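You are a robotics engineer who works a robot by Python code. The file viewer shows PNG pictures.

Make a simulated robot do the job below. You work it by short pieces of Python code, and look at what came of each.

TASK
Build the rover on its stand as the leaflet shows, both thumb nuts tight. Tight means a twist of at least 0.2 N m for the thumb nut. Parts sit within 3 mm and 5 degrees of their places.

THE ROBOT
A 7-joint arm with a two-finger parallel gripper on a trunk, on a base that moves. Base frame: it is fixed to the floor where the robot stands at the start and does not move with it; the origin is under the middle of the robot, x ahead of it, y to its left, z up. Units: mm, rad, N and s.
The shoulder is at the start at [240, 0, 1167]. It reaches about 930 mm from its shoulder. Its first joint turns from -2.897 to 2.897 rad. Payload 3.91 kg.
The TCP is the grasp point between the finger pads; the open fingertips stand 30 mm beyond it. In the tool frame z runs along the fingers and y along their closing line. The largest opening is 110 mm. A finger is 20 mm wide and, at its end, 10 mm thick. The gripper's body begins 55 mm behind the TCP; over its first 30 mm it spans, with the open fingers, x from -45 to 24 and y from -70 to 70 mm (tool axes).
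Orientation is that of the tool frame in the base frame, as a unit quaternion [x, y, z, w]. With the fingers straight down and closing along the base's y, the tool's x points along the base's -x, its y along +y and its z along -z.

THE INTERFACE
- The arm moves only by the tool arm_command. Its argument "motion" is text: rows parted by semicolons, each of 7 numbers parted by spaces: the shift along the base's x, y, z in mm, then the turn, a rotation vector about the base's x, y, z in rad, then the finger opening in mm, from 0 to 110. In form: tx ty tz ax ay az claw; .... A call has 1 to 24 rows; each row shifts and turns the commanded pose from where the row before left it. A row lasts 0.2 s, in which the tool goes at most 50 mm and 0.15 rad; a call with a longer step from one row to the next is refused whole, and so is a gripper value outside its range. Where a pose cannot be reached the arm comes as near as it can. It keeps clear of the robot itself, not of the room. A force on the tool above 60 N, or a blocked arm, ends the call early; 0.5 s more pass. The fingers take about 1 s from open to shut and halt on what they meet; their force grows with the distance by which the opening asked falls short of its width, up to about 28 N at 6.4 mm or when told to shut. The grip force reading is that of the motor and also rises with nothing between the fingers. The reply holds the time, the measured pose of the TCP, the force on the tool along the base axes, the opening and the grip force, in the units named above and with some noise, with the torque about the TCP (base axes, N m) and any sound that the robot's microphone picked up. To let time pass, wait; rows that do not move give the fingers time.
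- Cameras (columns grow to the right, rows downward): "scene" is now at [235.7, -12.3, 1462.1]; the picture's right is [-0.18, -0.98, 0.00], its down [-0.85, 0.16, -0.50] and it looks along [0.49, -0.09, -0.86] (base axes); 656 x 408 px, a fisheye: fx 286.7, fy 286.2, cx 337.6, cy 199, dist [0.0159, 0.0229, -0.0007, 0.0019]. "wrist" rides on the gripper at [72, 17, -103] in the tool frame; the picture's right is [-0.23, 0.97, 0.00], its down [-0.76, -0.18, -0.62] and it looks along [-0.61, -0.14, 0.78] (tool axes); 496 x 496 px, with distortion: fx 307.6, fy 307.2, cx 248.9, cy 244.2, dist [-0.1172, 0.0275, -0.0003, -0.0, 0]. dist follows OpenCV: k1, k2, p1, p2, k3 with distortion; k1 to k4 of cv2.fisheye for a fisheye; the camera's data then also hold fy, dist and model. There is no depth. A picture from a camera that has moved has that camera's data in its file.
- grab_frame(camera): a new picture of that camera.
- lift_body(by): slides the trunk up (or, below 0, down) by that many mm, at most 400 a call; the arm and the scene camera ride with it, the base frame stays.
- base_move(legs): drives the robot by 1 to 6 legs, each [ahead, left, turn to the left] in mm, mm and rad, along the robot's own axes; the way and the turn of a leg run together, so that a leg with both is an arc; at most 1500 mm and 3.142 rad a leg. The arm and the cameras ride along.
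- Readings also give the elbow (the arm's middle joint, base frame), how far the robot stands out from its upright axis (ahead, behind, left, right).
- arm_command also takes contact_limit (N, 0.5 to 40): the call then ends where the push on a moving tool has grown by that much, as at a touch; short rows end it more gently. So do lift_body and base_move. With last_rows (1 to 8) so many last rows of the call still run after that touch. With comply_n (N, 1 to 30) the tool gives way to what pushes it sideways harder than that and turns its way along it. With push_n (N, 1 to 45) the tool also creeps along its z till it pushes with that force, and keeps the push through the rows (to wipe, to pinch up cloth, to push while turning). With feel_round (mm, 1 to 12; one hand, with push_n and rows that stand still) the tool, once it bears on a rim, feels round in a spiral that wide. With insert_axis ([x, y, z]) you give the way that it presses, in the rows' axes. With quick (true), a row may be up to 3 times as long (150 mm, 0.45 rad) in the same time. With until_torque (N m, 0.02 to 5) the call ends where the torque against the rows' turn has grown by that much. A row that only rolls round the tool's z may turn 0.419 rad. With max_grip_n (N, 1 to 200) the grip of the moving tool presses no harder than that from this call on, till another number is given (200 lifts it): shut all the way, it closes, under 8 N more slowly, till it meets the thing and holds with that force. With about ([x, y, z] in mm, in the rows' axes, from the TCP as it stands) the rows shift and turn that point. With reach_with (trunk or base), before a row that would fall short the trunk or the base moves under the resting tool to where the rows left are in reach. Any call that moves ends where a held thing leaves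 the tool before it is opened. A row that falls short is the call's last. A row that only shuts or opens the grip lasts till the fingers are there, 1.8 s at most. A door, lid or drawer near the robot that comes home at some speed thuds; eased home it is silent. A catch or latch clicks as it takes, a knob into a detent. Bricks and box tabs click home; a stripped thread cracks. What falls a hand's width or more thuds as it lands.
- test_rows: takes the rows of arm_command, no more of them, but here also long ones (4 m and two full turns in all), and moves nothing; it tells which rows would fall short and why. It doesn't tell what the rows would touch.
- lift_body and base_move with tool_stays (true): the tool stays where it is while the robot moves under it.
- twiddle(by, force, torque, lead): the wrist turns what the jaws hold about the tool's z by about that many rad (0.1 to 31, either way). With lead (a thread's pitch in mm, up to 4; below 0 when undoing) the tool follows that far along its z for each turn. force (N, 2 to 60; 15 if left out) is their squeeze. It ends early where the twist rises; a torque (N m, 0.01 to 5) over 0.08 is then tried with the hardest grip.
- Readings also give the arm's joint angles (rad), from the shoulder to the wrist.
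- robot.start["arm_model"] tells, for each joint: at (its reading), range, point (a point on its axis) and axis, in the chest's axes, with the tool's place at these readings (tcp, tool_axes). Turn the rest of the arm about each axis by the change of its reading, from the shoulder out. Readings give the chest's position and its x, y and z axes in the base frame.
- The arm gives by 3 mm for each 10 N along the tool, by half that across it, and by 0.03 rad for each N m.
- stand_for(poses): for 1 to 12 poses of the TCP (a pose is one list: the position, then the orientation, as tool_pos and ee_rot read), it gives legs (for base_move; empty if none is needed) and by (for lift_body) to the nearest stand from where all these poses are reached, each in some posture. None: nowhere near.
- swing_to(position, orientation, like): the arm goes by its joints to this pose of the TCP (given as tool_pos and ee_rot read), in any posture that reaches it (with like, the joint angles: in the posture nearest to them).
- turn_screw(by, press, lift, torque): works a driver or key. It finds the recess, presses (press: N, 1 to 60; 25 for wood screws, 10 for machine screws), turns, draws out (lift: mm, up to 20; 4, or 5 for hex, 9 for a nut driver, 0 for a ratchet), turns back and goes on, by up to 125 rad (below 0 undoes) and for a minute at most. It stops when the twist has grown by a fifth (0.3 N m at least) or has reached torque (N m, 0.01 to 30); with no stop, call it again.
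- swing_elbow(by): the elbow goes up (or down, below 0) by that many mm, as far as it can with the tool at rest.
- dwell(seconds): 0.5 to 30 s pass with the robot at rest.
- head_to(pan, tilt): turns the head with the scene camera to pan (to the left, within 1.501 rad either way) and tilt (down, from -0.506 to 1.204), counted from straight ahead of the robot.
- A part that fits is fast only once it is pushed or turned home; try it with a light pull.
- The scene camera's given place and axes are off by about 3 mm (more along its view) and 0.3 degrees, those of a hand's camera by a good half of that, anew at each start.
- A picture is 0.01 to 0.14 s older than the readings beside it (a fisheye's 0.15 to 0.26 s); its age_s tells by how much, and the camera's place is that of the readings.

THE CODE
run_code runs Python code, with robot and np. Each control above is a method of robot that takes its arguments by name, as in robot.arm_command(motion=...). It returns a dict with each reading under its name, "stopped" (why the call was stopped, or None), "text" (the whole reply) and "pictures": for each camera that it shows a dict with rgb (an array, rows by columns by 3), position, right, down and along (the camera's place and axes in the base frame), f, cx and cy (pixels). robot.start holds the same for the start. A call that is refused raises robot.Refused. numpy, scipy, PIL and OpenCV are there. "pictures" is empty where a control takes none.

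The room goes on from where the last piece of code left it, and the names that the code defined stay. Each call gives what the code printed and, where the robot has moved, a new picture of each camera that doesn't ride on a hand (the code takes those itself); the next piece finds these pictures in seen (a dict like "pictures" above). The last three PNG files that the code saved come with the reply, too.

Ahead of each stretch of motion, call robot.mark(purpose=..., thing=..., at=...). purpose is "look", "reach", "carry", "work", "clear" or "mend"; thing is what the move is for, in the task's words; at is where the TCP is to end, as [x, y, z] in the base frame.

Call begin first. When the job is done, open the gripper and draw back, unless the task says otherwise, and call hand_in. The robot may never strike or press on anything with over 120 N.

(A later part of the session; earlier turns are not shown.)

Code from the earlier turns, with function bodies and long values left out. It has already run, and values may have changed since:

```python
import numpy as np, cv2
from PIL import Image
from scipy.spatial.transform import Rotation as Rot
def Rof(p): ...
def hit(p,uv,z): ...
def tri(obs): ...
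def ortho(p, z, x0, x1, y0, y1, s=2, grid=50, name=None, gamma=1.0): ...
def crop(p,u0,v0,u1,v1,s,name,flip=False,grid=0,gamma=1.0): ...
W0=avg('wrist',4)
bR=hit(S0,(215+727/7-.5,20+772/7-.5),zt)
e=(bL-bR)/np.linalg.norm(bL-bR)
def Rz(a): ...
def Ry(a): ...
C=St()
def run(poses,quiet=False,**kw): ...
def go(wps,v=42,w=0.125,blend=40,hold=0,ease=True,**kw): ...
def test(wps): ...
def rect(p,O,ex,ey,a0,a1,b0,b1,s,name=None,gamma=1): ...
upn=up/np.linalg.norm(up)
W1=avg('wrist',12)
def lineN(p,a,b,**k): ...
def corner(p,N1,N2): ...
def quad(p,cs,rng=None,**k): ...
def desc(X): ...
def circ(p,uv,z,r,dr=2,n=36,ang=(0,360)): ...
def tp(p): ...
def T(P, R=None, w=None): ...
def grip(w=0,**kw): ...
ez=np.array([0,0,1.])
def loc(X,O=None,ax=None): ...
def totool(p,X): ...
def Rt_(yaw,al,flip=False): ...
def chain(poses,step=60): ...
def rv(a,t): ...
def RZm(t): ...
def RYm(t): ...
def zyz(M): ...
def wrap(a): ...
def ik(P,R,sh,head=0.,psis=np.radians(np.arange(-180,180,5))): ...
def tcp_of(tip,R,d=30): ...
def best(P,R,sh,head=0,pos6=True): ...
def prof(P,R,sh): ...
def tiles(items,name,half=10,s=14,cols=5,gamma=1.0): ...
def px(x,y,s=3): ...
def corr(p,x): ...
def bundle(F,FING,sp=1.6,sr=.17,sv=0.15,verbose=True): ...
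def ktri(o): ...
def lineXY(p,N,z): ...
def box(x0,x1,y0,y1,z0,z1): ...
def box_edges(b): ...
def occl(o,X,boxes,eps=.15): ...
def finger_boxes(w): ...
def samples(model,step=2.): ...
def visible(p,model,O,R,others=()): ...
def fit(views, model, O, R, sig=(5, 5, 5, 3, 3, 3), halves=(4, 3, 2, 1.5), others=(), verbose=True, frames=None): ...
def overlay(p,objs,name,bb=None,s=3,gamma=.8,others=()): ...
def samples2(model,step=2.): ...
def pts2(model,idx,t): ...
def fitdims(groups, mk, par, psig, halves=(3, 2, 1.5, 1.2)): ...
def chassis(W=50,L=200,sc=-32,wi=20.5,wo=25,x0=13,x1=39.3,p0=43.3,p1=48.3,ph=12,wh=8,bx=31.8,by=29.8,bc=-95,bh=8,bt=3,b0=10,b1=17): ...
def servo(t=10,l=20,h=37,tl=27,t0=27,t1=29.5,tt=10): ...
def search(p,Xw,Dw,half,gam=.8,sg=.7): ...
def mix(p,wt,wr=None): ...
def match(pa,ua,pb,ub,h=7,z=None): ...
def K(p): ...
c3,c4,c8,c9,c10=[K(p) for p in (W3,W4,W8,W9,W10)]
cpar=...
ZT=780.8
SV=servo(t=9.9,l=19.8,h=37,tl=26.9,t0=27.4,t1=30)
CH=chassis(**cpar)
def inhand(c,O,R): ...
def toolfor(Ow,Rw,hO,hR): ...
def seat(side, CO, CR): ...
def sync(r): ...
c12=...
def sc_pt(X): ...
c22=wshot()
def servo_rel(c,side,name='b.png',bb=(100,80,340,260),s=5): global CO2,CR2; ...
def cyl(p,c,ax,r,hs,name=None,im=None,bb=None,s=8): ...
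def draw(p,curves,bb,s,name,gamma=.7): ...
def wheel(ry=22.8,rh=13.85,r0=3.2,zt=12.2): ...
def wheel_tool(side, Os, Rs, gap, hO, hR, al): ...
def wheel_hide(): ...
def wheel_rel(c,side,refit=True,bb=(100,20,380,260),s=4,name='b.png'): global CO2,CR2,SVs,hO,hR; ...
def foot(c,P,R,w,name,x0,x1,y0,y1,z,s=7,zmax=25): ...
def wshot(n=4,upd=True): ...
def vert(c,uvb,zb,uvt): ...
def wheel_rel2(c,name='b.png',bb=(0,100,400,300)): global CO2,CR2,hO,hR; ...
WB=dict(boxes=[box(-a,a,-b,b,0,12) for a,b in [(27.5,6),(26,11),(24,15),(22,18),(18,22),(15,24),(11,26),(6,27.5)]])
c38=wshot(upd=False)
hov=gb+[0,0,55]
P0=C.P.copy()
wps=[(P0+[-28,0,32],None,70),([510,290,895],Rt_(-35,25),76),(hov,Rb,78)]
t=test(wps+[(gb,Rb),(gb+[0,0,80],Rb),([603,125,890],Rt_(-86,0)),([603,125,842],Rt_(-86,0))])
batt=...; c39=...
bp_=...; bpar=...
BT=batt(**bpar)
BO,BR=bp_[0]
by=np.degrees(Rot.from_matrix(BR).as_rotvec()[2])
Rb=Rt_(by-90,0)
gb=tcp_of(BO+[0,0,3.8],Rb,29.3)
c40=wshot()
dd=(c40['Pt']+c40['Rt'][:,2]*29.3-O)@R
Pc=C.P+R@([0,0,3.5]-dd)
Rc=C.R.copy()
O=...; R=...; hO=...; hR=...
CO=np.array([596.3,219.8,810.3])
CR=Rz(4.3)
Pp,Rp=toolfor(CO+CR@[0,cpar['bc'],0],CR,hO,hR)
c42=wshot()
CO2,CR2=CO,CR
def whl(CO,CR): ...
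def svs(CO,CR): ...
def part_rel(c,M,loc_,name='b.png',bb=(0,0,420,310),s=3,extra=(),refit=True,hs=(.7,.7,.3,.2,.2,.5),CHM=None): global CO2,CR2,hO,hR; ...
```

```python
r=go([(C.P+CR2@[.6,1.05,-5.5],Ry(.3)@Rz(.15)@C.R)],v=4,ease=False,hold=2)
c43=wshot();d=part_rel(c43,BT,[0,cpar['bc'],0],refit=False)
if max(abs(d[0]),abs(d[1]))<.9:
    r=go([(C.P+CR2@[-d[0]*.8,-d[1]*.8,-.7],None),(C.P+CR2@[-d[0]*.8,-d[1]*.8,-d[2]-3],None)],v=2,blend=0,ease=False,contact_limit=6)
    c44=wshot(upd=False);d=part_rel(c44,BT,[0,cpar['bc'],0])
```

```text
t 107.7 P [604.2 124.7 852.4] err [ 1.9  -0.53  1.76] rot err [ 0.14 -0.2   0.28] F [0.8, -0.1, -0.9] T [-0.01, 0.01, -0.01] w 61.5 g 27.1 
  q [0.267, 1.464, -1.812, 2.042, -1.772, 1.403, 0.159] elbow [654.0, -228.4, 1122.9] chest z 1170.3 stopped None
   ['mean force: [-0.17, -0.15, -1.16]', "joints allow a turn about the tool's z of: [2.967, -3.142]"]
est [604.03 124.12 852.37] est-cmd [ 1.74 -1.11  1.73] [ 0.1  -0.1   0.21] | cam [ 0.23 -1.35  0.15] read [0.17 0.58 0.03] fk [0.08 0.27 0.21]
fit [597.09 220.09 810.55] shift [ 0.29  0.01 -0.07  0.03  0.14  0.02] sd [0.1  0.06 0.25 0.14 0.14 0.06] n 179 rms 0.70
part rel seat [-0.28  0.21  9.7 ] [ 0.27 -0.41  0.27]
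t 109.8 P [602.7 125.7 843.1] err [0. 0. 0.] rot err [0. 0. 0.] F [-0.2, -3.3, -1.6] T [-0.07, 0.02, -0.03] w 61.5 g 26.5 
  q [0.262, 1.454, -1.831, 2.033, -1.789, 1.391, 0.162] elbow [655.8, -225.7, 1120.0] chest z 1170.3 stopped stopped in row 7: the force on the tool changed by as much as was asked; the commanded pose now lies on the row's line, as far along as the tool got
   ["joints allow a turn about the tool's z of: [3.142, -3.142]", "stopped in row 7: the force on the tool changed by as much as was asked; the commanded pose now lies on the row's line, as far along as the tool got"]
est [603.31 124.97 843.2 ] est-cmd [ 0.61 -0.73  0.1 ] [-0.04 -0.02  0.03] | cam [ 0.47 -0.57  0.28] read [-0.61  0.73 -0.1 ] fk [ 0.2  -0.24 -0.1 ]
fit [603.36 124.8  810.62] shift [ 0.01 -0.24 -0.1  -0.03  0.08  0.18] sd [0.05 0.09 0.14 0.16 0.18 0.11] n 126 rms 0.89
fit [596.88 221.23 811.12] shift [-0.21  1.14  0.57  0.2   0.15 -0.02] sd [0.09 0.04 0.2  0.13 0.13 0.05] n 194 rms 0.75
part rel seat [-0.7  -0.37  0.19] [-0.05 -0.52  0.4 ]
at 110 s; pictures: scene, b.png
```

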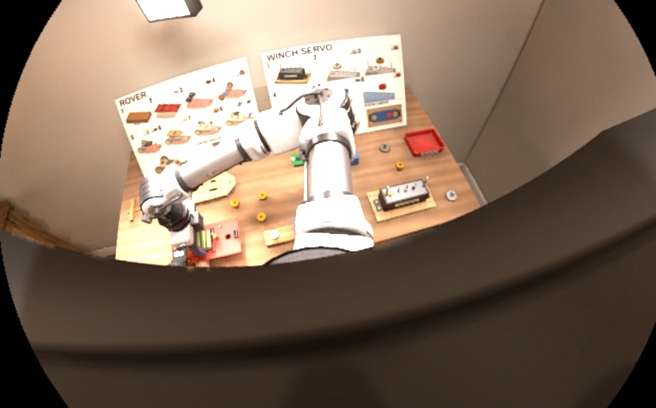

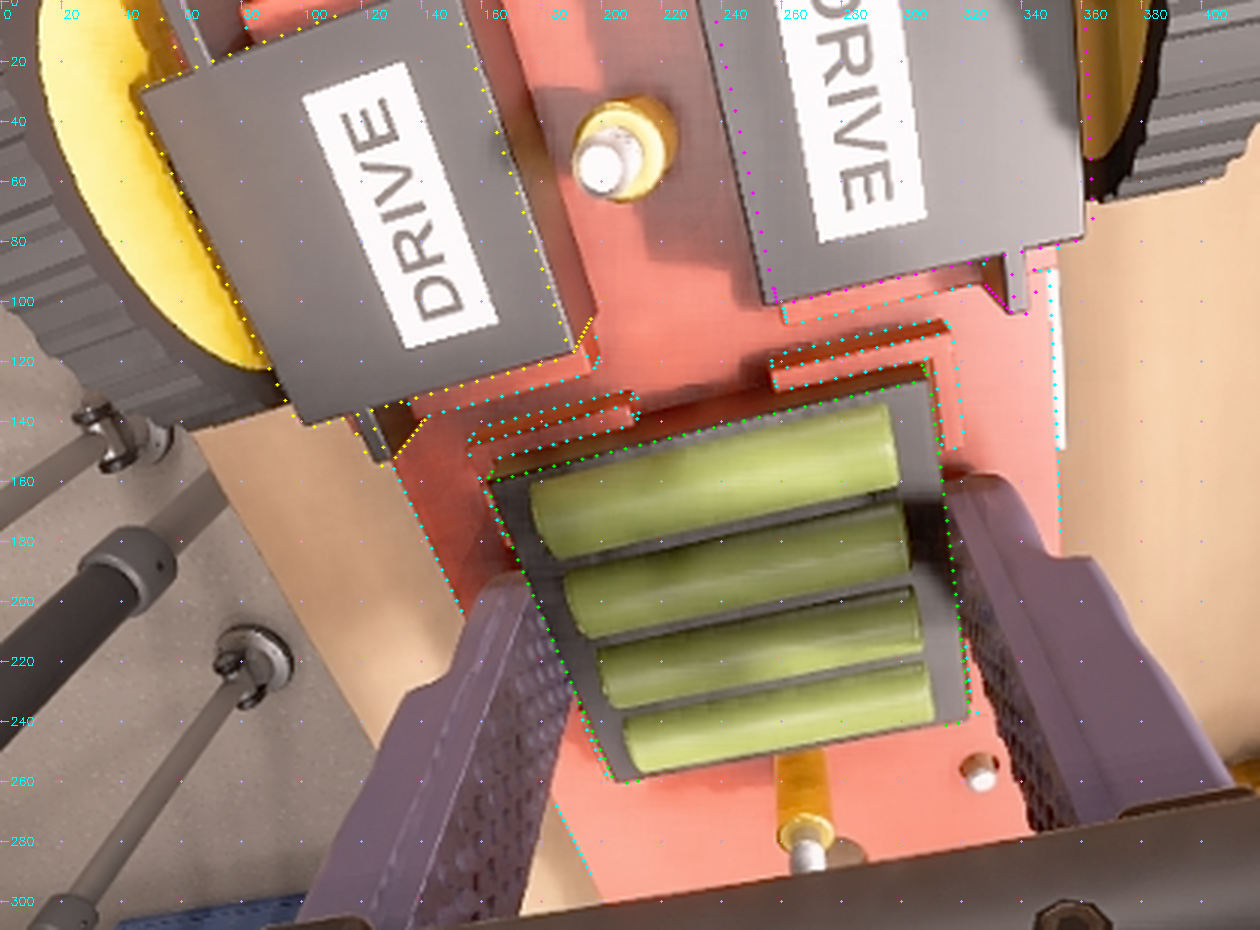

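```python
robot.mark(purpose='work',thing='battery pack',at=c44['Pt'].tolist())
r=go([(C.P+[0,-.5,-4.5],None)],v=2.3,ease=False,hold=2)
P0=C.P+[0,0,4.5]
hov=np.array([604,-72,895.]);Rc_=Rt_(-86,0)
wps=[(P0+[0,0,60],None,70),(hov,Rc_,44)]
t=test(wps+[(hov-[0,0,60],None)])
if 'every row' in t['text']:
    robot.mark(purpose='clear',thing='battery pack',at=wps[0][0].tolist())
    r=run([(P0,C.R.copy(),52.),(P0,C.R.copy(),71.),(P0,C.R.copy(),71.)])
    if r['width']>67:
        robot.mark(purpose='reach',thing='caster',at=(hov-[0,0,60]).tolist())
        r=go(wps,blend=15,hold=1)
        c45=wshot();crop(c45,0,0,496,330,3,'w.png',grid=20)
```

```text
t 110.7 P [602.9 125.7 842.6] err [0.2 0.5 4. ] rot err [-0. -0. -0.] F [0.3, -1.2, 4.2] T [-0.17, 0.05, -0.04] w 61.5 g 26.4 
  q [0.262, 1.454, -1.831, 2.032, -1.789, 1.391, 0.161] elbow [655.8, -225.7, 1120.0] chest z 1170.5 stopped None
   ['mean force: [0.71, -0.79, 3.32]', "joints allow a turn about the tool's z of: [3.142, -3.142]"]
every row is in reach
t 111.8 P [603.6 124.6 843.3] err [ 0.9 -0.6  0.2] rot err [-0. -0. -0.] F [-0.3, 0.0, 0.9] T [-0.01, -0.04, -0.02] w 71.2 g 0.0 
  q [0.262, 1.457, -1.827, 2.035, -1.785, 1.393, 0.162] elbow [650.8, -226.3, 1118.3] chest z 1170.4 stopped None
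   ['mean force: [0.27, -0.07, 0.01]', "joints allow a turn about the tool's z of: [3.142, -3.142]"]
t 114.3 P [603.5 -71.7 898.6] err [-0.5  0.3  3.6] rot err [ 0.    0.   -0.19] F [-0.3, -0.2, 0.0] T [0.02, 0.0, -0.03] w 44.3 g 0.1 
  q [0.883, 1.606, -1.805, 2.407, -1.721, 1.389, -0.105] elbow [554.0, -423.0, 1175.7] chest z 1170.4 stopped None
   ["joints allow a turn about the tool's z of: [3.316, -2.793]"]
est [603.46 -72.08 898.66] est-cmd [-0.54 -0.08  3.66] [ 0.    0.06 -0.16] | cam [ 0.33 -0.03  0.16] read [ 0.04  0.38 -0.06] fk [-0.33 -0.23  0.63]
at 114 s; pictures: scene, w.png
```

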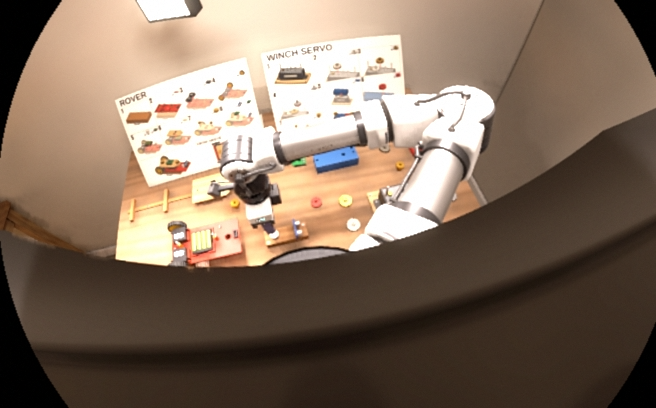

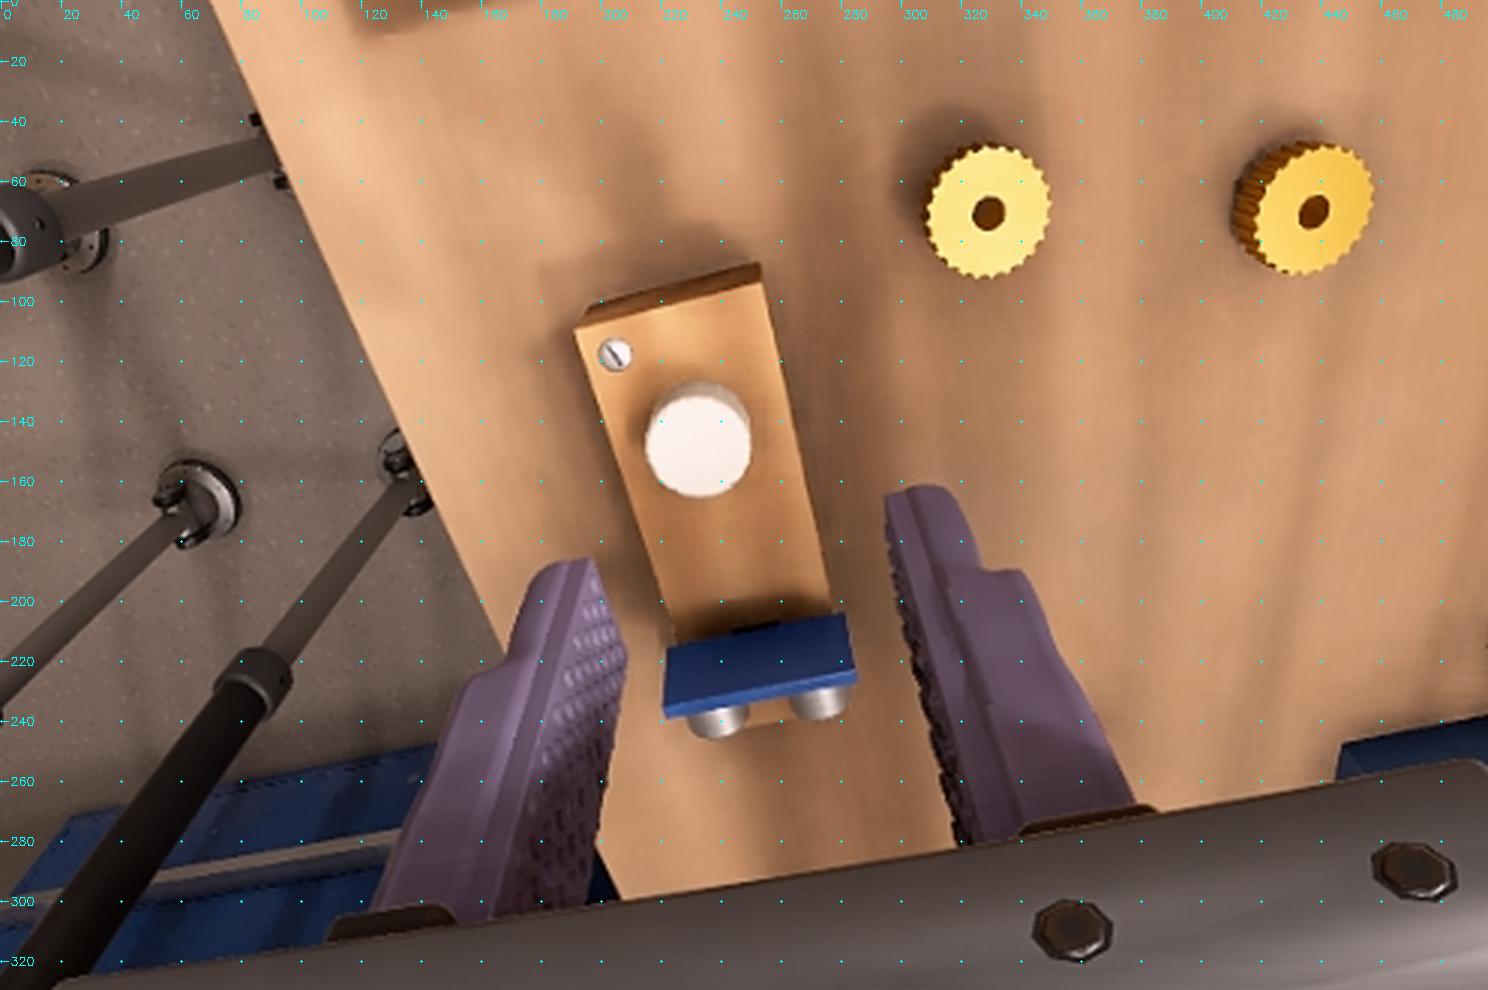

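```python
c0=K(W0)
print('caster',tri([(c45,px(698,446)),(c0,(50.7,279.0))]))
print('holder',vert(c45,px(760,263),ZT,px(762,282)),vert(c45,px(586,307),ZT,px(574,329)),tri([(c45,px(574,329)),(c0,(57.3,261.7))]))
for z in (812,816,820): print(circ(c45,px(698,446),z,11,dr=1.5))
# chassis-frame features from three views with their own chassis fits
def lv_(c,O,R):
    q=dict(c);q['position']=(c['position']-O)@R;q['right'],q['down'],q['along']=(R.T@Rof(c)).T;q.pop('Pt',None);return q
L3=lv_(c3,*fit([c3],CH,[761.4,428.4,800],Rz(4.28),sig=(2,2,2,.1,.1,.5),halves=(3,2,2)))
L12=lv_(c12,*fit([c12],CH,[594.7,219.9,810],Rz(4.27),sig=(2,2,2,.1,.1,.5),halves=(3,2,2)))
L22=lv_(c22,*fit([c22],CH,[596.5,219.5,811.3],Rz(4.16),sig=(2,2,2,.1,.1,.5),halves=(3,2,2),others=svs(CO,CR)))
for L in (L3,L12,L22): print('hole',circ(L,[0,-168.5,0],0,8.4,dr=1.5))
for b in (-32.6,-137.5):
    for L in (L3,L12,L22): print('stud',b,circ(L,[0,b,41],41,2.2,dr=1.2))
Image.fromarray(np.hstack([ortho(L,10,-20,20,-210,-175,s=14,grid=5,gamma=.6) for L in (L3,L12,L22)])).save('o.png')
crop(c0,10,250,80,310,14,'a.png',grid=5)
rect(W1,bR,-e,upn,-375,-225,140,182,10,'leafB.png',gamma=1.0);
```

```text
caster (array([593.6 , -70.05, 810.81]), [0.73, 0.73])
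holder [611.02 -42.28 800.3 ] [570.84 -45.11 799.55] (array([569.13, -47.11, 790.  ]), [0.31, 0.31])
(array([593.18, -70.52, 812.  ]), np.float64(21.99))
(array([593.64, -69.03, 816.  ]), np.float64(21.52))
(array([594.11, -67.55, 820.  ]), np.float64(21.05))
fit [761.74 428.35 800.39] shift [ 0.34 -0.05  0.39  0.13  0.08 -0.04] sd [0.05 0.02 0.14 0.05 0.08 0.02] n 745 rms 0.59
fit [594.73 219.86 810.08] shift [ 0.03 -0.04  0.08  0.01  0.01  0.  ] sd [0.09 0.02 0.1  0.04 0.04 0.04] n 727 rms 0.70
fit [596.53 219.51 811.24] shift [ 0.03  0.01 -0.06  0.2   0.08 -0.  ] sd [0.07 0.03 0.13 0.04 0.05 0.03] n 546 rms 0.67
hole (array([   0.06, -167.27,    0.  ]), np.float64(16.75))
hole (array([   0.16, -166.97,    0.  ]), np.float64(16.81))
hole (array([  -0.02, -167.28,    0.  ]), np.float64(16.85))
stud -32.6 (array([  0.48, -31.85,  41.  ]), np.float64(3.88))
stud -32.6 (array([ -0.24, -32.6 ,  41.  ]), np.float64(6.45))
stud -32.6 (array([ -0.38, -32.5 ,  41.  ]), np.float64(5.74))
stud -137.5 (array([  -0.71, -137.51,   41.  ]), np.float64(5.14))
stud -137.5 (array([   1.07, -137.2 ,   41.  ]), np.float64(4.2))
stud -137.5 (array([   0.14, -137.98,   41.  ]), np.float64(3.4))
at 114 s; pictures: o.png, a.png, leafB.png
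```

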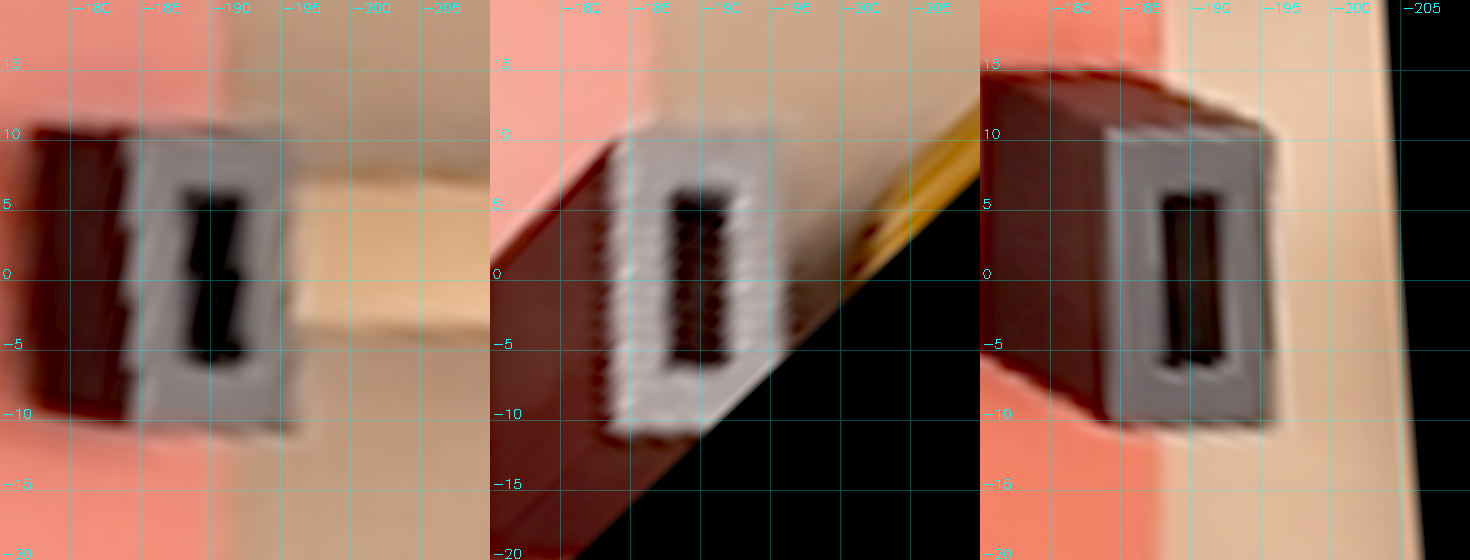

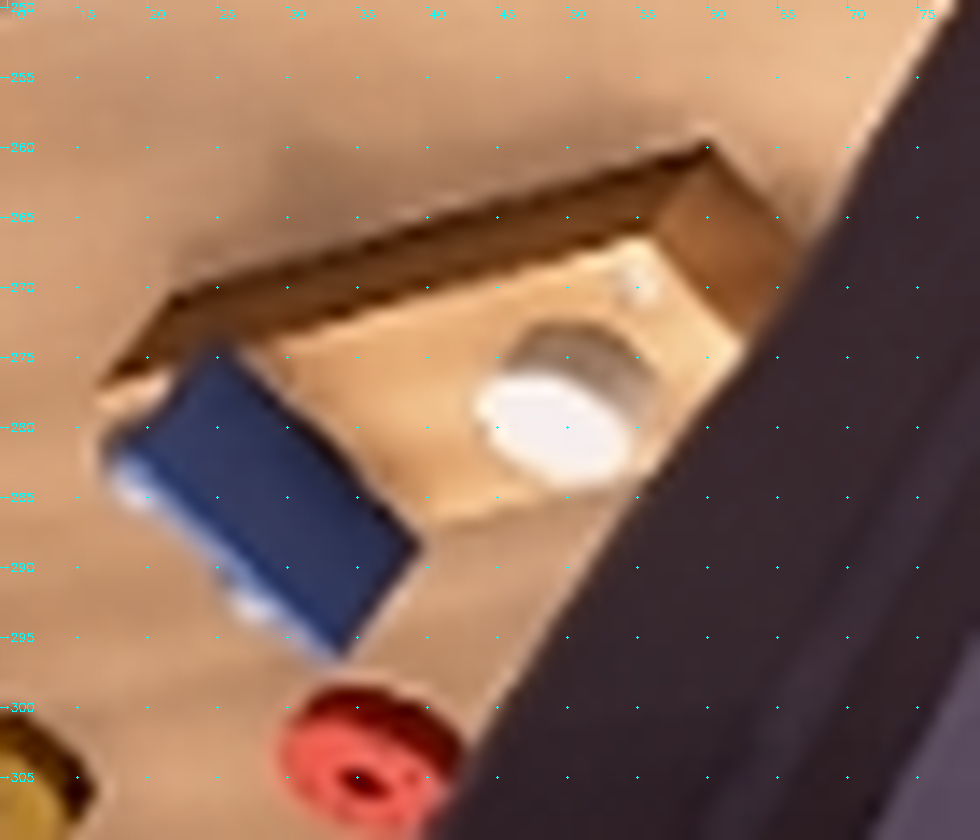

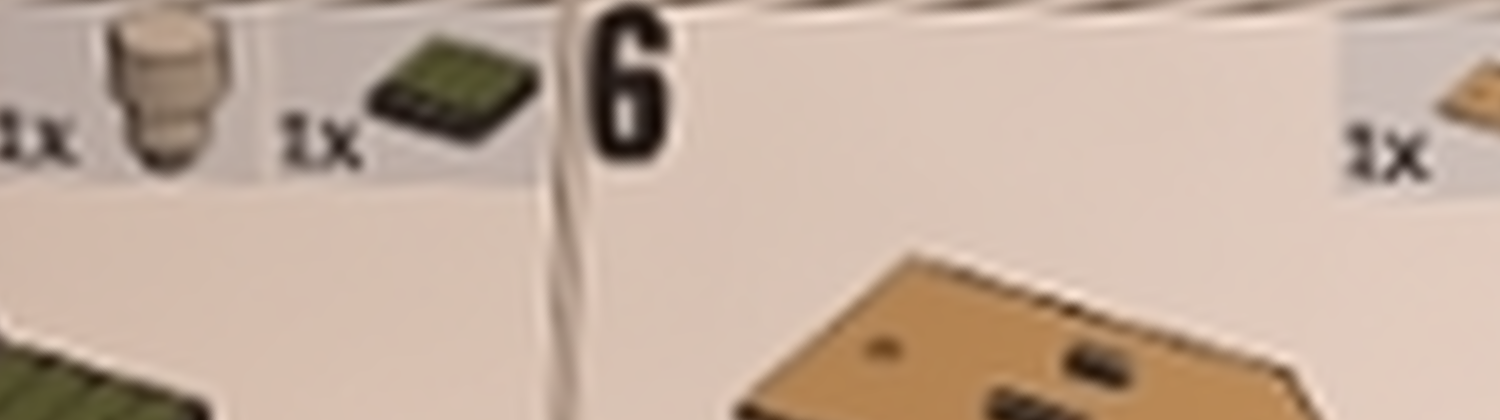

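```python
X,_=tri([(c45,px(698,446)),(c0,(49,280.2))]);print(X,_,tri([(c45,px(574,329)),(c0,(55.8,266.3))]))
cz=812.6;cp=circ(c45,px(698,446),cz,11,dr=1.5)[0];gc=tcp_of([cp[0],cp[1],805.5],Rc_,29.3)
r=go([T(gc+[0,0,25],Rc_,34),T(gc,Rc_,33)],v=22,hold=1,blend=0)
c46=wshot()
for z in (811,812.6,814.2): print(circ(c45,px(698,446),z,11,dr=1.5),circ(c46,[cp[0],cp[1],z],z,11,dr=2.5))
draw(c46,cyl(c46,cp,ez,11,[0,-12]),(130,80,380,310),4,'a.png')
```

```text
[593.15 -69.66 815.  ] [0.67, 0.67] (array([571.39, -44.85, 802.06]), [0.23, 0.23])
t 116.2 P [593.7 -69.8 833.5] err [-0.09  0.41  2.36] rot err [-0.    0.22  0.13] F [-0.5, -0.5, -0.4] T [-0.03, 0.01, -0.01] w 33.3 g 0.0 
  q [0.853, 1.529, -1.969, 2.377, -1.892, 1.332, -0.077] elbow [562.6, -415.1, 1135.7] chest z 1163.0 stopped None
   ["joints allow a turn about the tool's z of: [3.316, -3.142]"]
est [593.72 -69.8  832.89] est-cmd [-0.07  0.42  1.75] [-0.02  0.2   0.19] | cam [-0.26  0.4   0.2 ] read [-0.02 -0.    0.61] fk [ 0.17 -0.17 -0.17]
(array([593.05, -70.9 , 811.  ]), np.float64(22.09)) (array([592.95, -71.61, 811.  ]), np.float64(22.2))
(array([593.25, -70.3 , 812.6 ]), np.float64(21.92)) (array([593.1 , -70.66, 812.6 ]), np.float64(21.91))
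(array([593.44, -69.7 , 814.2 ]), np.float64(21.73)) (array([593.26, -69.7 , 814.2 ]), np.float64(21.62))
at 116 s; pictures: scene, a.png
```

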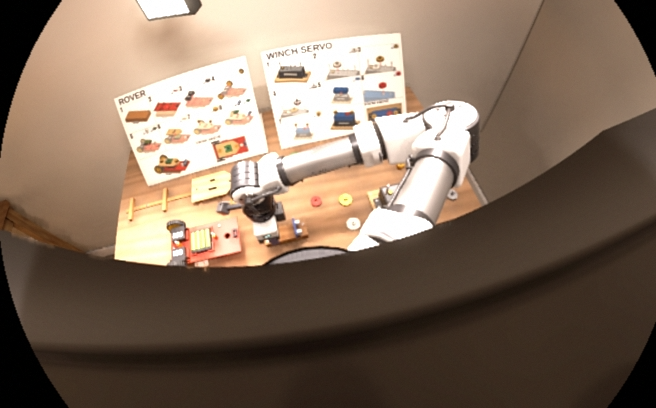

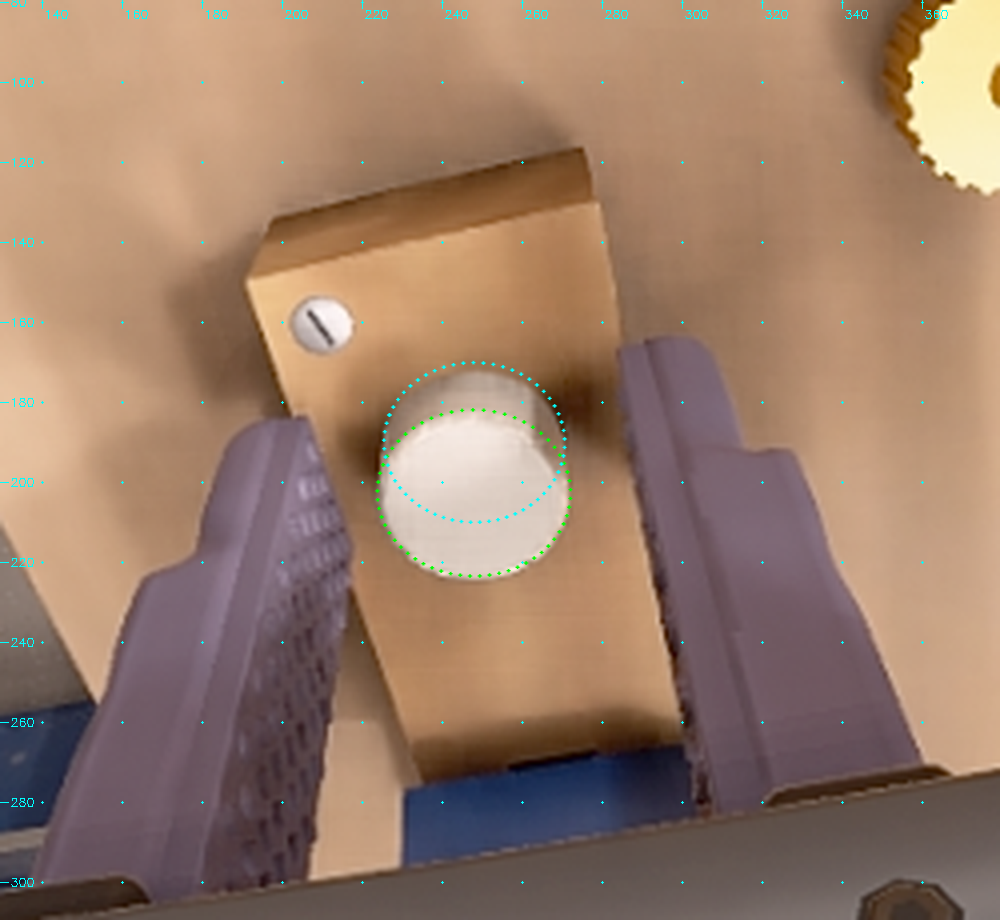

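```python
Pc=C.P+[-.5,-.5,1.6];Rc=C.R.copy()
r=run([(Pc,Rc,28.),(Pc,Rc,12.),(Pc,Rc,12.),(Pc,Rc,12.)])
c47=wshot();cp,dia=circ(c47,[593.1,-70.6,812.7],812.7,11,dr=2);print(cp,dia)
hO,hR=inhand(c47,cp-[0,0,10.3],Rz(4.3));print(hO)
CO=np.array([596.7,220.3,810.6]);CR=Rz(4.3)
CA=dict(boxes=[],circles=[((0,0,10.3),(0,0,1),11.)],hide=[box(-10,10,-5,5,0,10),box(-5,5,-10,10,0,10),box(-8,8,-8,8,0,10),box(-6,6,-6,6,-17,0)])
Pp,Rp=toolfor(CO+CR@[0,-167.2,0],CR,hO,hR);print(Pp)
if 19<r['width']<23:
    robot.mark(purpose='carry',thing='caster',at=Pp.tolist())
    r=go([(C.P+[0,0,52],None),T(Pp+[0,-3,48],Rp),T(Pp+[0,0,26],Rp)],v=26,blend=12,hold=2)
    c48=wshot();crop(c48,0,0,420,310,3,'w.png',grid=20)
```

```text
t 118.0 P [593.8 -71.1 833.7] err [ 0.51 -0.39  0.96] rot err [0.   0.06 0.13] F [0.6, 0.6, 0.3] T [0.05, -0.03, 0.01] w 20.6 g 23.6 
  q [0.857, 1.531, -1.969, 2.379, -1.892, 1.33, -0.079] elbow [557.1, -420.4, 1135.1] chest z 1163.0 stopped None
   ['mean force: [-0.44, 0.3, 0.28]', "joints allow a turn about the tool's z of: [3.316, -3.142]"]
est [593.9  -70.9  833.49] est-cmd [ 0.61 -0.19  0.75] [0.04 0.11 0.18] | cam [0.23 0.2  0.54] read [-0.1  -0.2   0.21] fk [ 0.03 -0.04 -0.33]
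[593.78 -73.33 812.7 ] 21.82
[-2.43 -0.28 31.09]
[609.36  56.   841.69]
t 120.5 P [608.2  56.2 868.6] err [-0.55  0.01  1.66] rot err [-0.    0.22  0.21] F [-0.7, -0.4, -0.3] T [-0.03, 0.0, 0.02] w 20.6 g 23.8 
  q [0.466, 1.517, -1.81, 2.189, -1.752, 1.408, 0.098] elbow [636.4, -298.0, 1136.3] chest z 1165.5 stopped None
   ['mean force: [-0.07, 0.3, -0.5]', "joints allow a turn about the tool's z of: [3.142, -3.142]"]
est [609.    57.11 868.04] est-cmd [0.25 0.92 1.1 ] [0.04 0.2  0.15] | cam [-0.48  0.16 -0.58] read [-0.8  -0.91  0.56] fk [0.85 0.64 0.22]
at 121 s; pictures: scene, w.png
```

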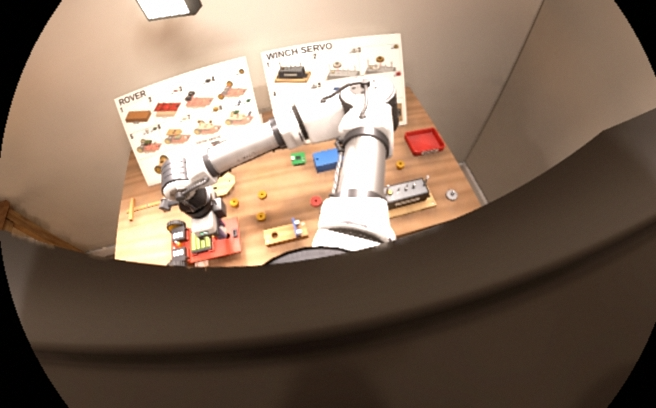

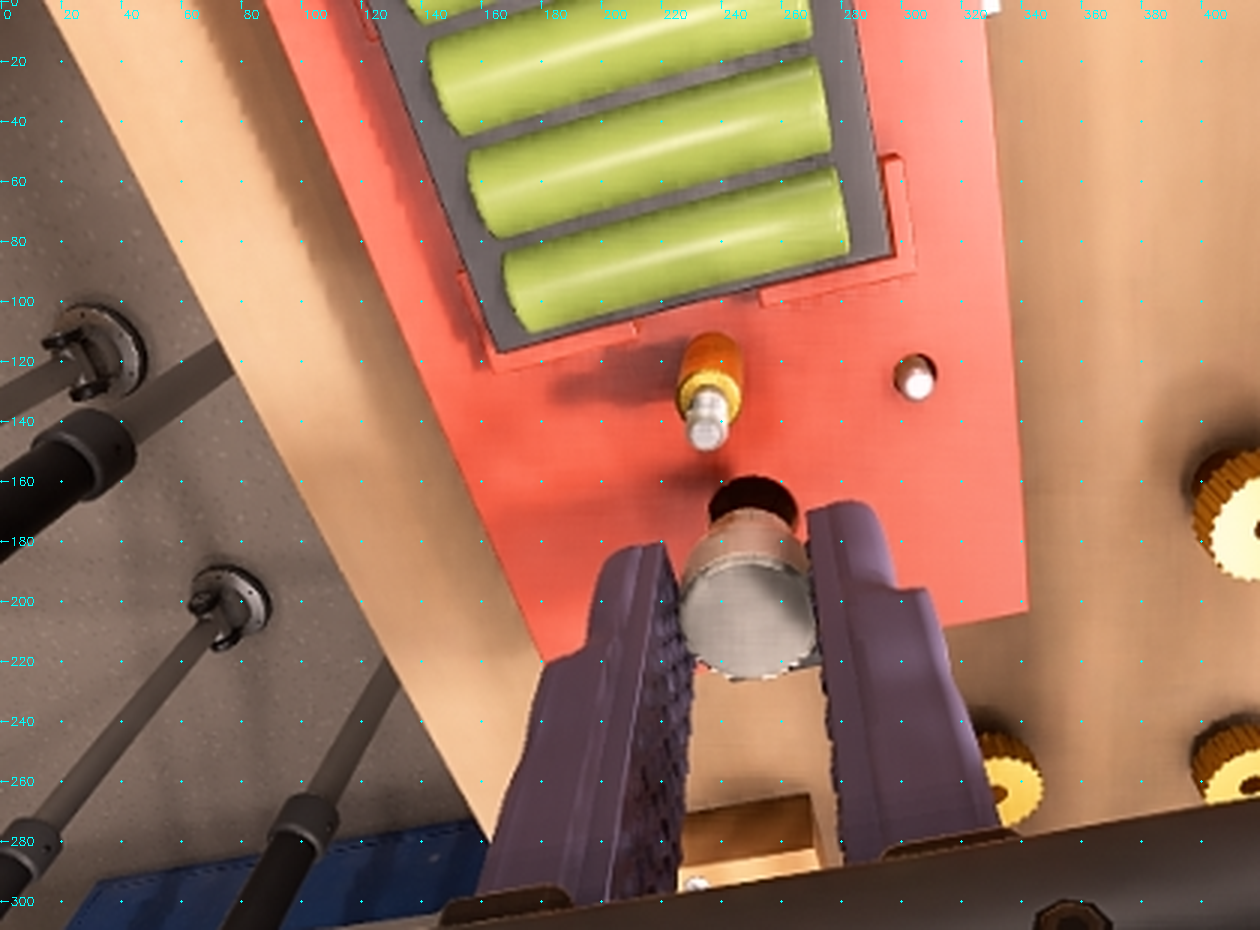

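```python
ims=[]
for c,O_ in ((c46,np.array([593.1,-70.6,802.4])),(c47,c47['Pt']+c47['Rt']@hO),(c48,c48['Pt']+c48['Rt']@hO)):
    draw(c,cyl(c,O_,ez,[11,11,8],[10.3,0,-10]),(215,150,285,235),8,'a.png',gamma=1.2);ims.append(np.array(Image.open('a.png')))
Image.fromarray(np.hstack(ims)).save('a.png')
```

```text
at 121 s; pictures: a.png
```

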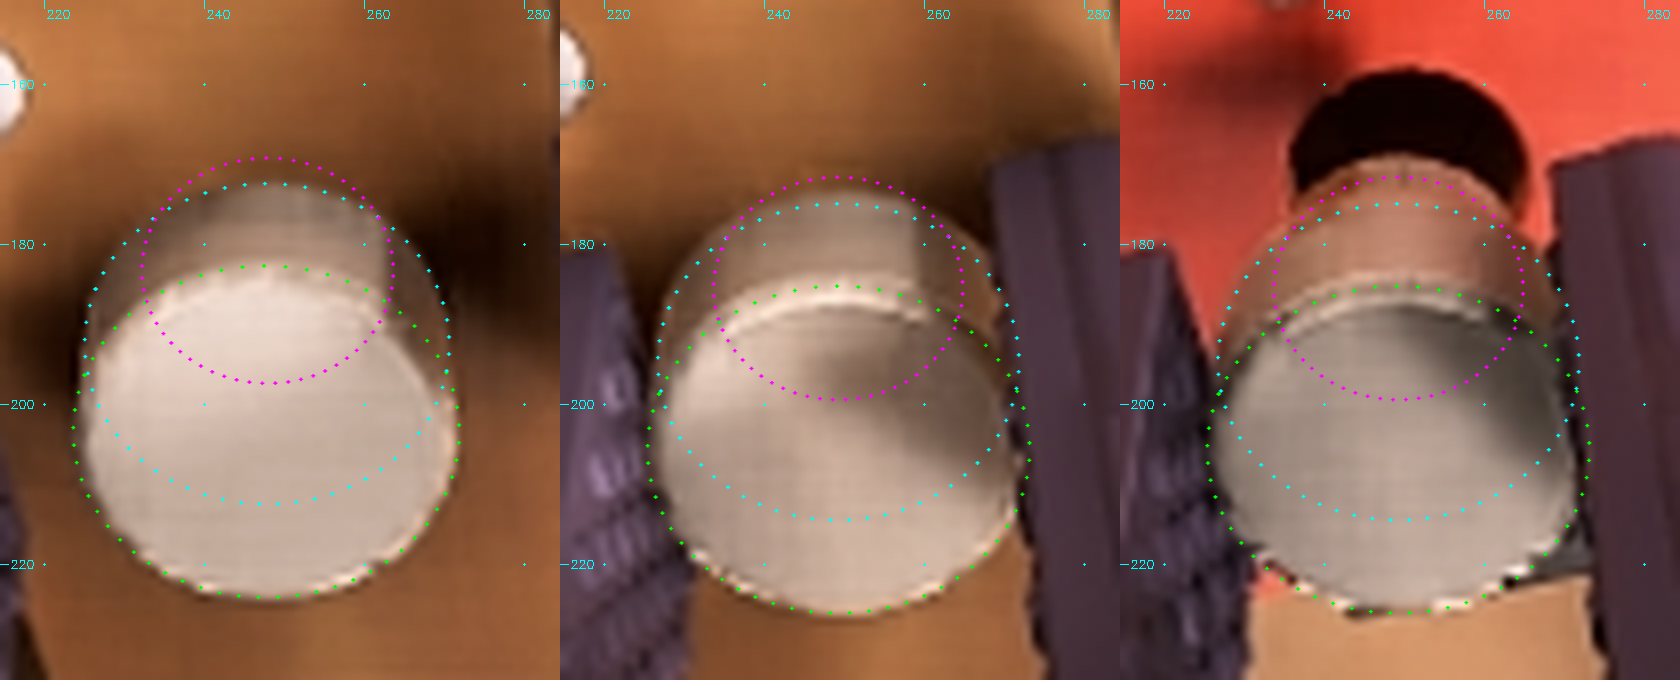

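```python
q=lambda x,y:((x+.5)/4-.5+130,(y+.5)/4-.5+80)
print(vert(c46,q(271,218),ZT,q(246,278)),vert(c46,q(584,147),ZT,q(599,202)))
ims=[]
for c in (c46,c47,c48):
    crop(c,215,155,285,235,8,'a.png',grid=5,gamma=1.0);ims.append(np.array(Image.open('a.png')))
Image.fromarray(np.hstack(ims)).save('a.png')
for c in (c46,c47,c48):
    g=c['rgb'][:,248:252].astype(float).mean(1);print(np.round(g[164:192,1]).astype(int),np.round(g[219:231,1]).astype(int))
u=match(c46,q(322,324),c47,q(322,324));print('screw',hit(c46,q(322,324),803),hit(c47,u,803))
```

```text
[571.3  -45.14 801.05] [610.93 -42.31 801.8 ]
[102 101 100  96  92  89  82  84  91 122 134 135 136 137 149 151 156 153 169 190 194 208 217 223 223 222 222 220] [188 187 190 189 185 154  92  98 100 101 100 100]
[106 106 106 102  99  92  86  92  87  95 127 142 145 144 145 148 154 157 154 156 178 202 218 230 168 161 167 159] [190 190 189 190 191 187 188 172 102 109 111 112]
[  5   5   6   5   2  74 126 121 118 123 136 144 143 148 149 150 151 153 154 159 168 148 148 162 112 114 123 124] [182 182 182 185 186 185 171 141 170 166 165 165]
screw [578.9  -51.11 803.  ] [579.33 -51.35 803.  ]
at 121 s; pictures: a.png
```

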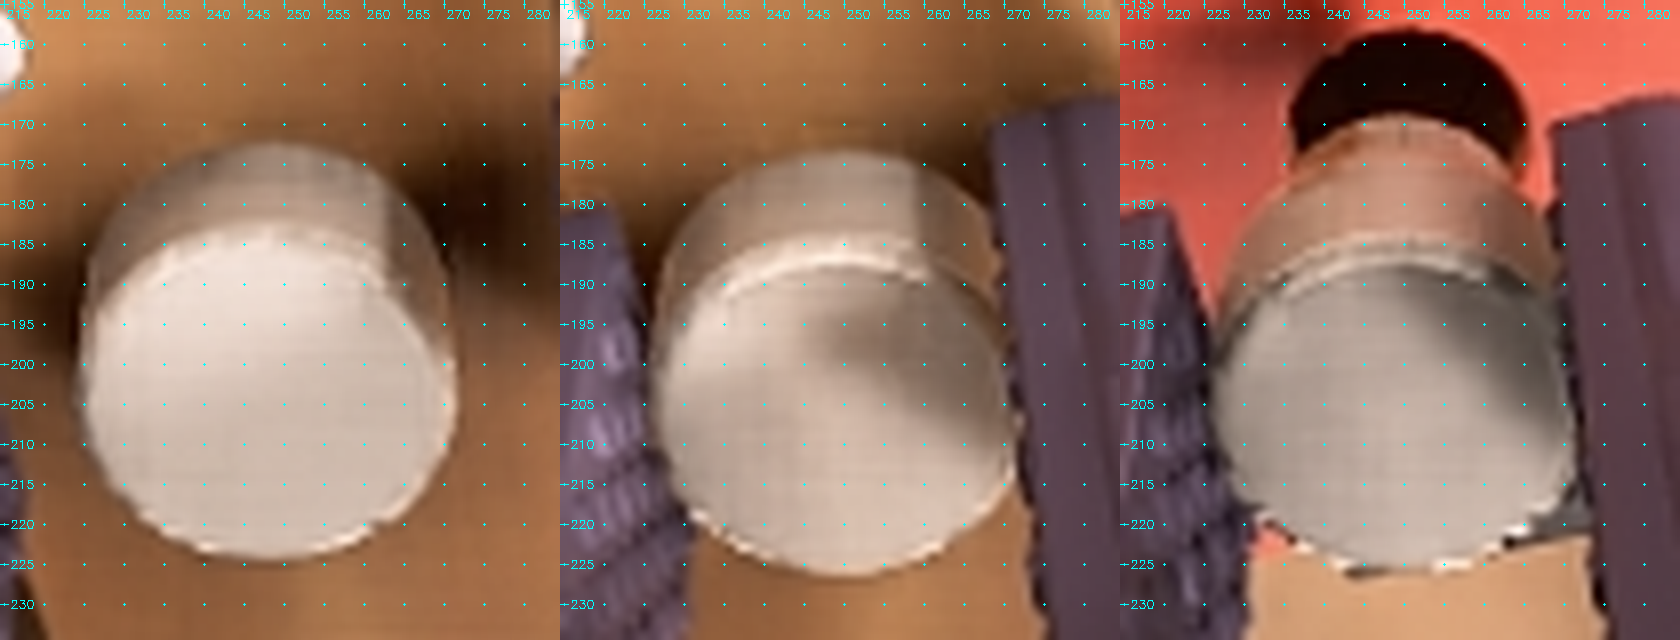

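```python
hO=np.array([-.7,-.2,29.8])
CH2=chassis(**cpar);CH2['boxes'].append(box(-10.5,10.5,-196,-184,0,10));CH2['hide']=[box(-5,5,-37.6,-27.6,0,41),box(-5,5,-142.5,-132.5,0,41)];CH2['circles']=[((0,-167.2,0),(0,0,1),8.4)]
def bts(CO,CR): return [(BT,CO+CR@[0,cpar['bc'],0],CR)]
CO2,CR2=CO,CR
d=part_rel(c48,CA,[0,-167.2,0],refit=False,extra=bts(CO,CR),CHM=CH2)
robot.mark(purpose='carry',thing='caster',at=(c48['Pt']-CR2@d).tolist())
r=go([(C.P+CR2@[-d[0],-d[1],-8],None),(C.P+CR2@[-d[0],-d[1],-d[2]-2],None)],v=3.2,blend=0,ease=False,contact_limit=6)
c49=wshot(upd=False);d=part_rel(c49,CA,[0,-167.2,0],refit=False,extra=bts(CO,CR),CHM=CH2,name='c.png',bb=(130,60,370,280),s=4)
```

```text
fit [596.62 221.01 810.14] shift [-0.08  0.71 -0.46  0.05  0.16  0.09] sd [0.13 0.06 0.27 0.11 0.15 0.05] n 185 rms 0.53
part rel seat [-0.57  2.19 28.28] [-0.04 -0.06 -0.13]
t 122.8 P [609.3  54.8 848.3] err [0. 0. 0.] rot err [0. 0. 0.] F [-0.6, -0.1, -0.2] T [0.03, 0.03, 0.02] w 20.6 g 24.0 
  q [0.468, 1.496, -1.852, 2.175, -1.792, 1.384, 0.091] elbow [635.4, -298.0, 1126.5] chest z 1165.5 stopped stopped in row 9: the force on the tool changed by as much as was asked; the commanded pose now lies on the row's line, as far along as the tool got
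   ["joints allow a turn about the tool's z of: [3.142, -3.142]", "stopped in row 9: the force on the tool changed by as much as was asked; the commanded pose now lies on the row's line, as far along as the tool got"]
est [610.07  55.15 849.11] est-cmd [0.77 0.35 0.81] [ 0.08 -0.03 -0.08] | cam [-0.21  0.1   0.54] read [-0.77 -0.35 -0.81] fk [0.76 0.22 0.32]
fit [596.79 221.65 810.17] shift [ 0.17  0.64  0.03 -0.09  0.23  0.08] sd [0.12 0.06 0.23 0.09 0.14 0.05] n 183 rms 0.57
part rel seat [-0.12 -0.52  9.12] [-0.   -0.23 -0.14]
at 123 s; pictures: scene, b.png, c.png
```

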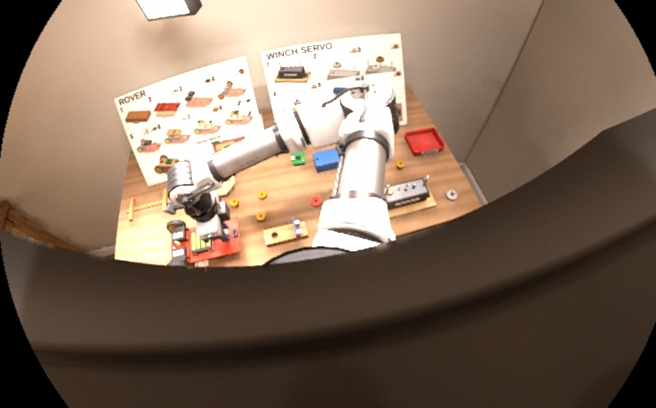

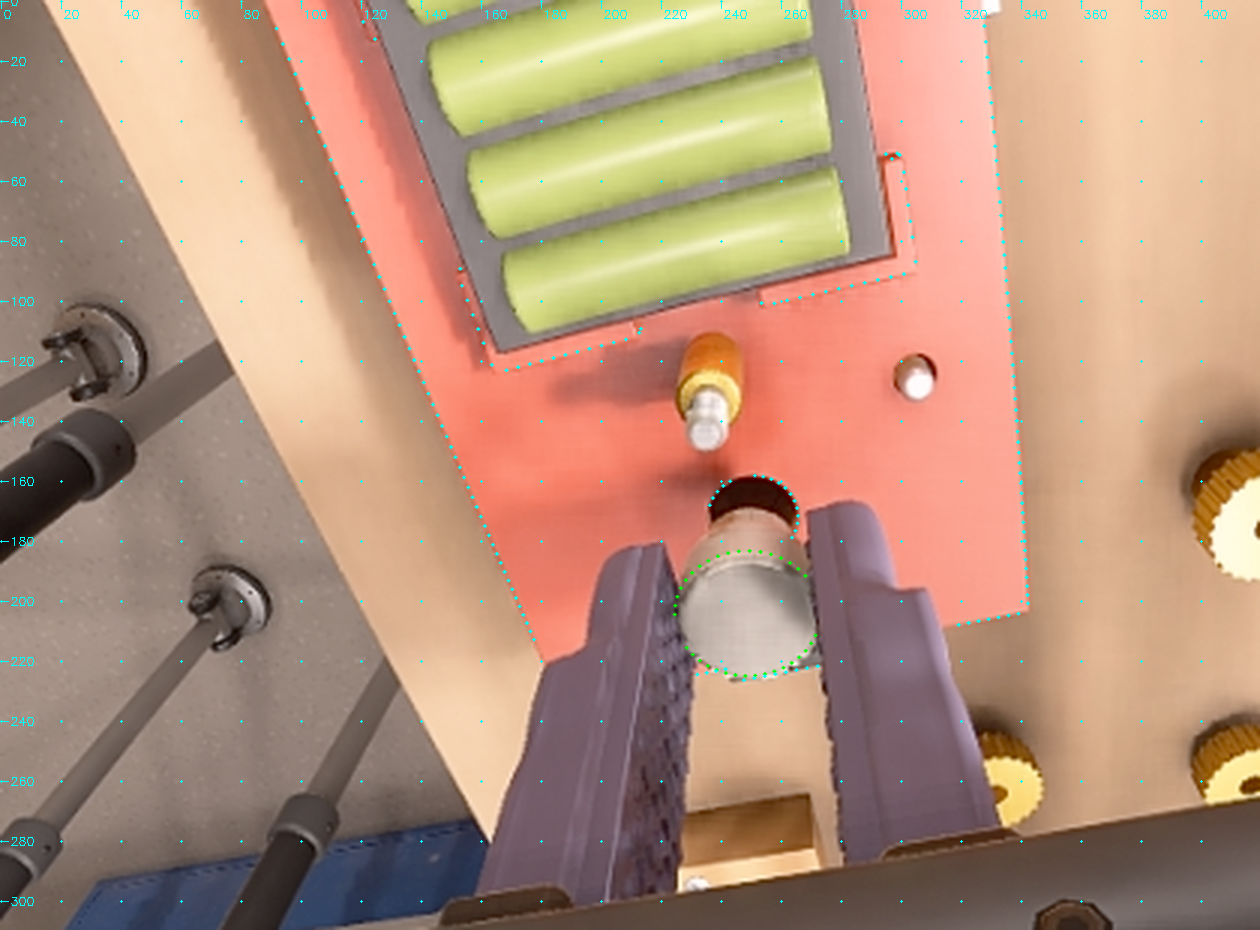

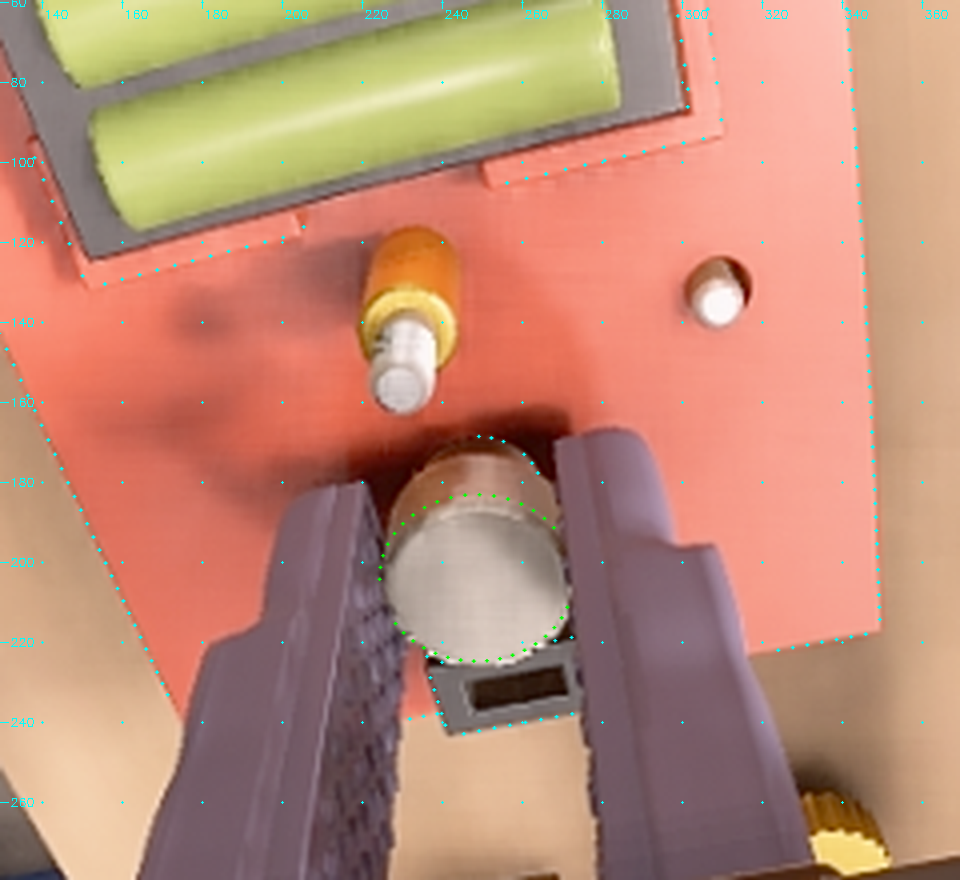

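```python
robot.mark(purpose='work',thing='caster',at=(c49['Pt']-[0,0,9]).tolist())
r=run([(C.P.copy(),C.R.copy(),12.)]*3,push_n=13,feel_round=2)
c50=wshot(upd=False);d=part_rel(c50,CA,[0,-167.2,0],refit=False,extra=bts(CO,CR),CHM=CH2,name='c.png',bb=(130,60,370,280),s=4)
```

```text
t 125.1 P [609.5  54.9 838.9] err [0. 0. 0.] rot err [0. 0. 0.] F [0.9, 0.3, -0.6] T [0.03, -0.01, -0.02] w 20.6 g 23.7 
  q [0.464, 1.485, -1.874, 2.166, -1.813, 1.37, 0.093] elbow [633.7, -294.3, 1128.0] chest z 1165.3 stopped stopped in row 3: it sank and bears again, or is held from two sides; the commanded pose is now the measured one
   ['mean force: [-0.66, -0.2, 5.18]', "joints allow a turn about the tool's z of: [3.142, -3.142]", 'the tool went since the first touch: [-0.4, 0.0, -0.4]', 'heard: snap', 'stopped in row 3: it sank and bears again, or is held from two sides; the commanded pose is now the measured one']
est [609.95  55.09 839.04] est-cmd [0.45 0.19 0.14] [ 0.04 -0.   -0.1 ] | cam [-0.2  -0.63 -0.19] read [-0.45 -0.19 -0.14] fk [0.49 0.55 0.23]
fit [597.19 221.42 810.01] shift [ 0.4  -0.23 -0.16  0.02  0.1  -0.04] sd [0.12 0.06 0.21 0.08 0.13 0.04] n 182 rms 0.57
part rel seat [-0.42 -0.29 -0.73] [ 0.03 -0.38 -0.13]
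at 125 s; pictures: scene, c.png
```

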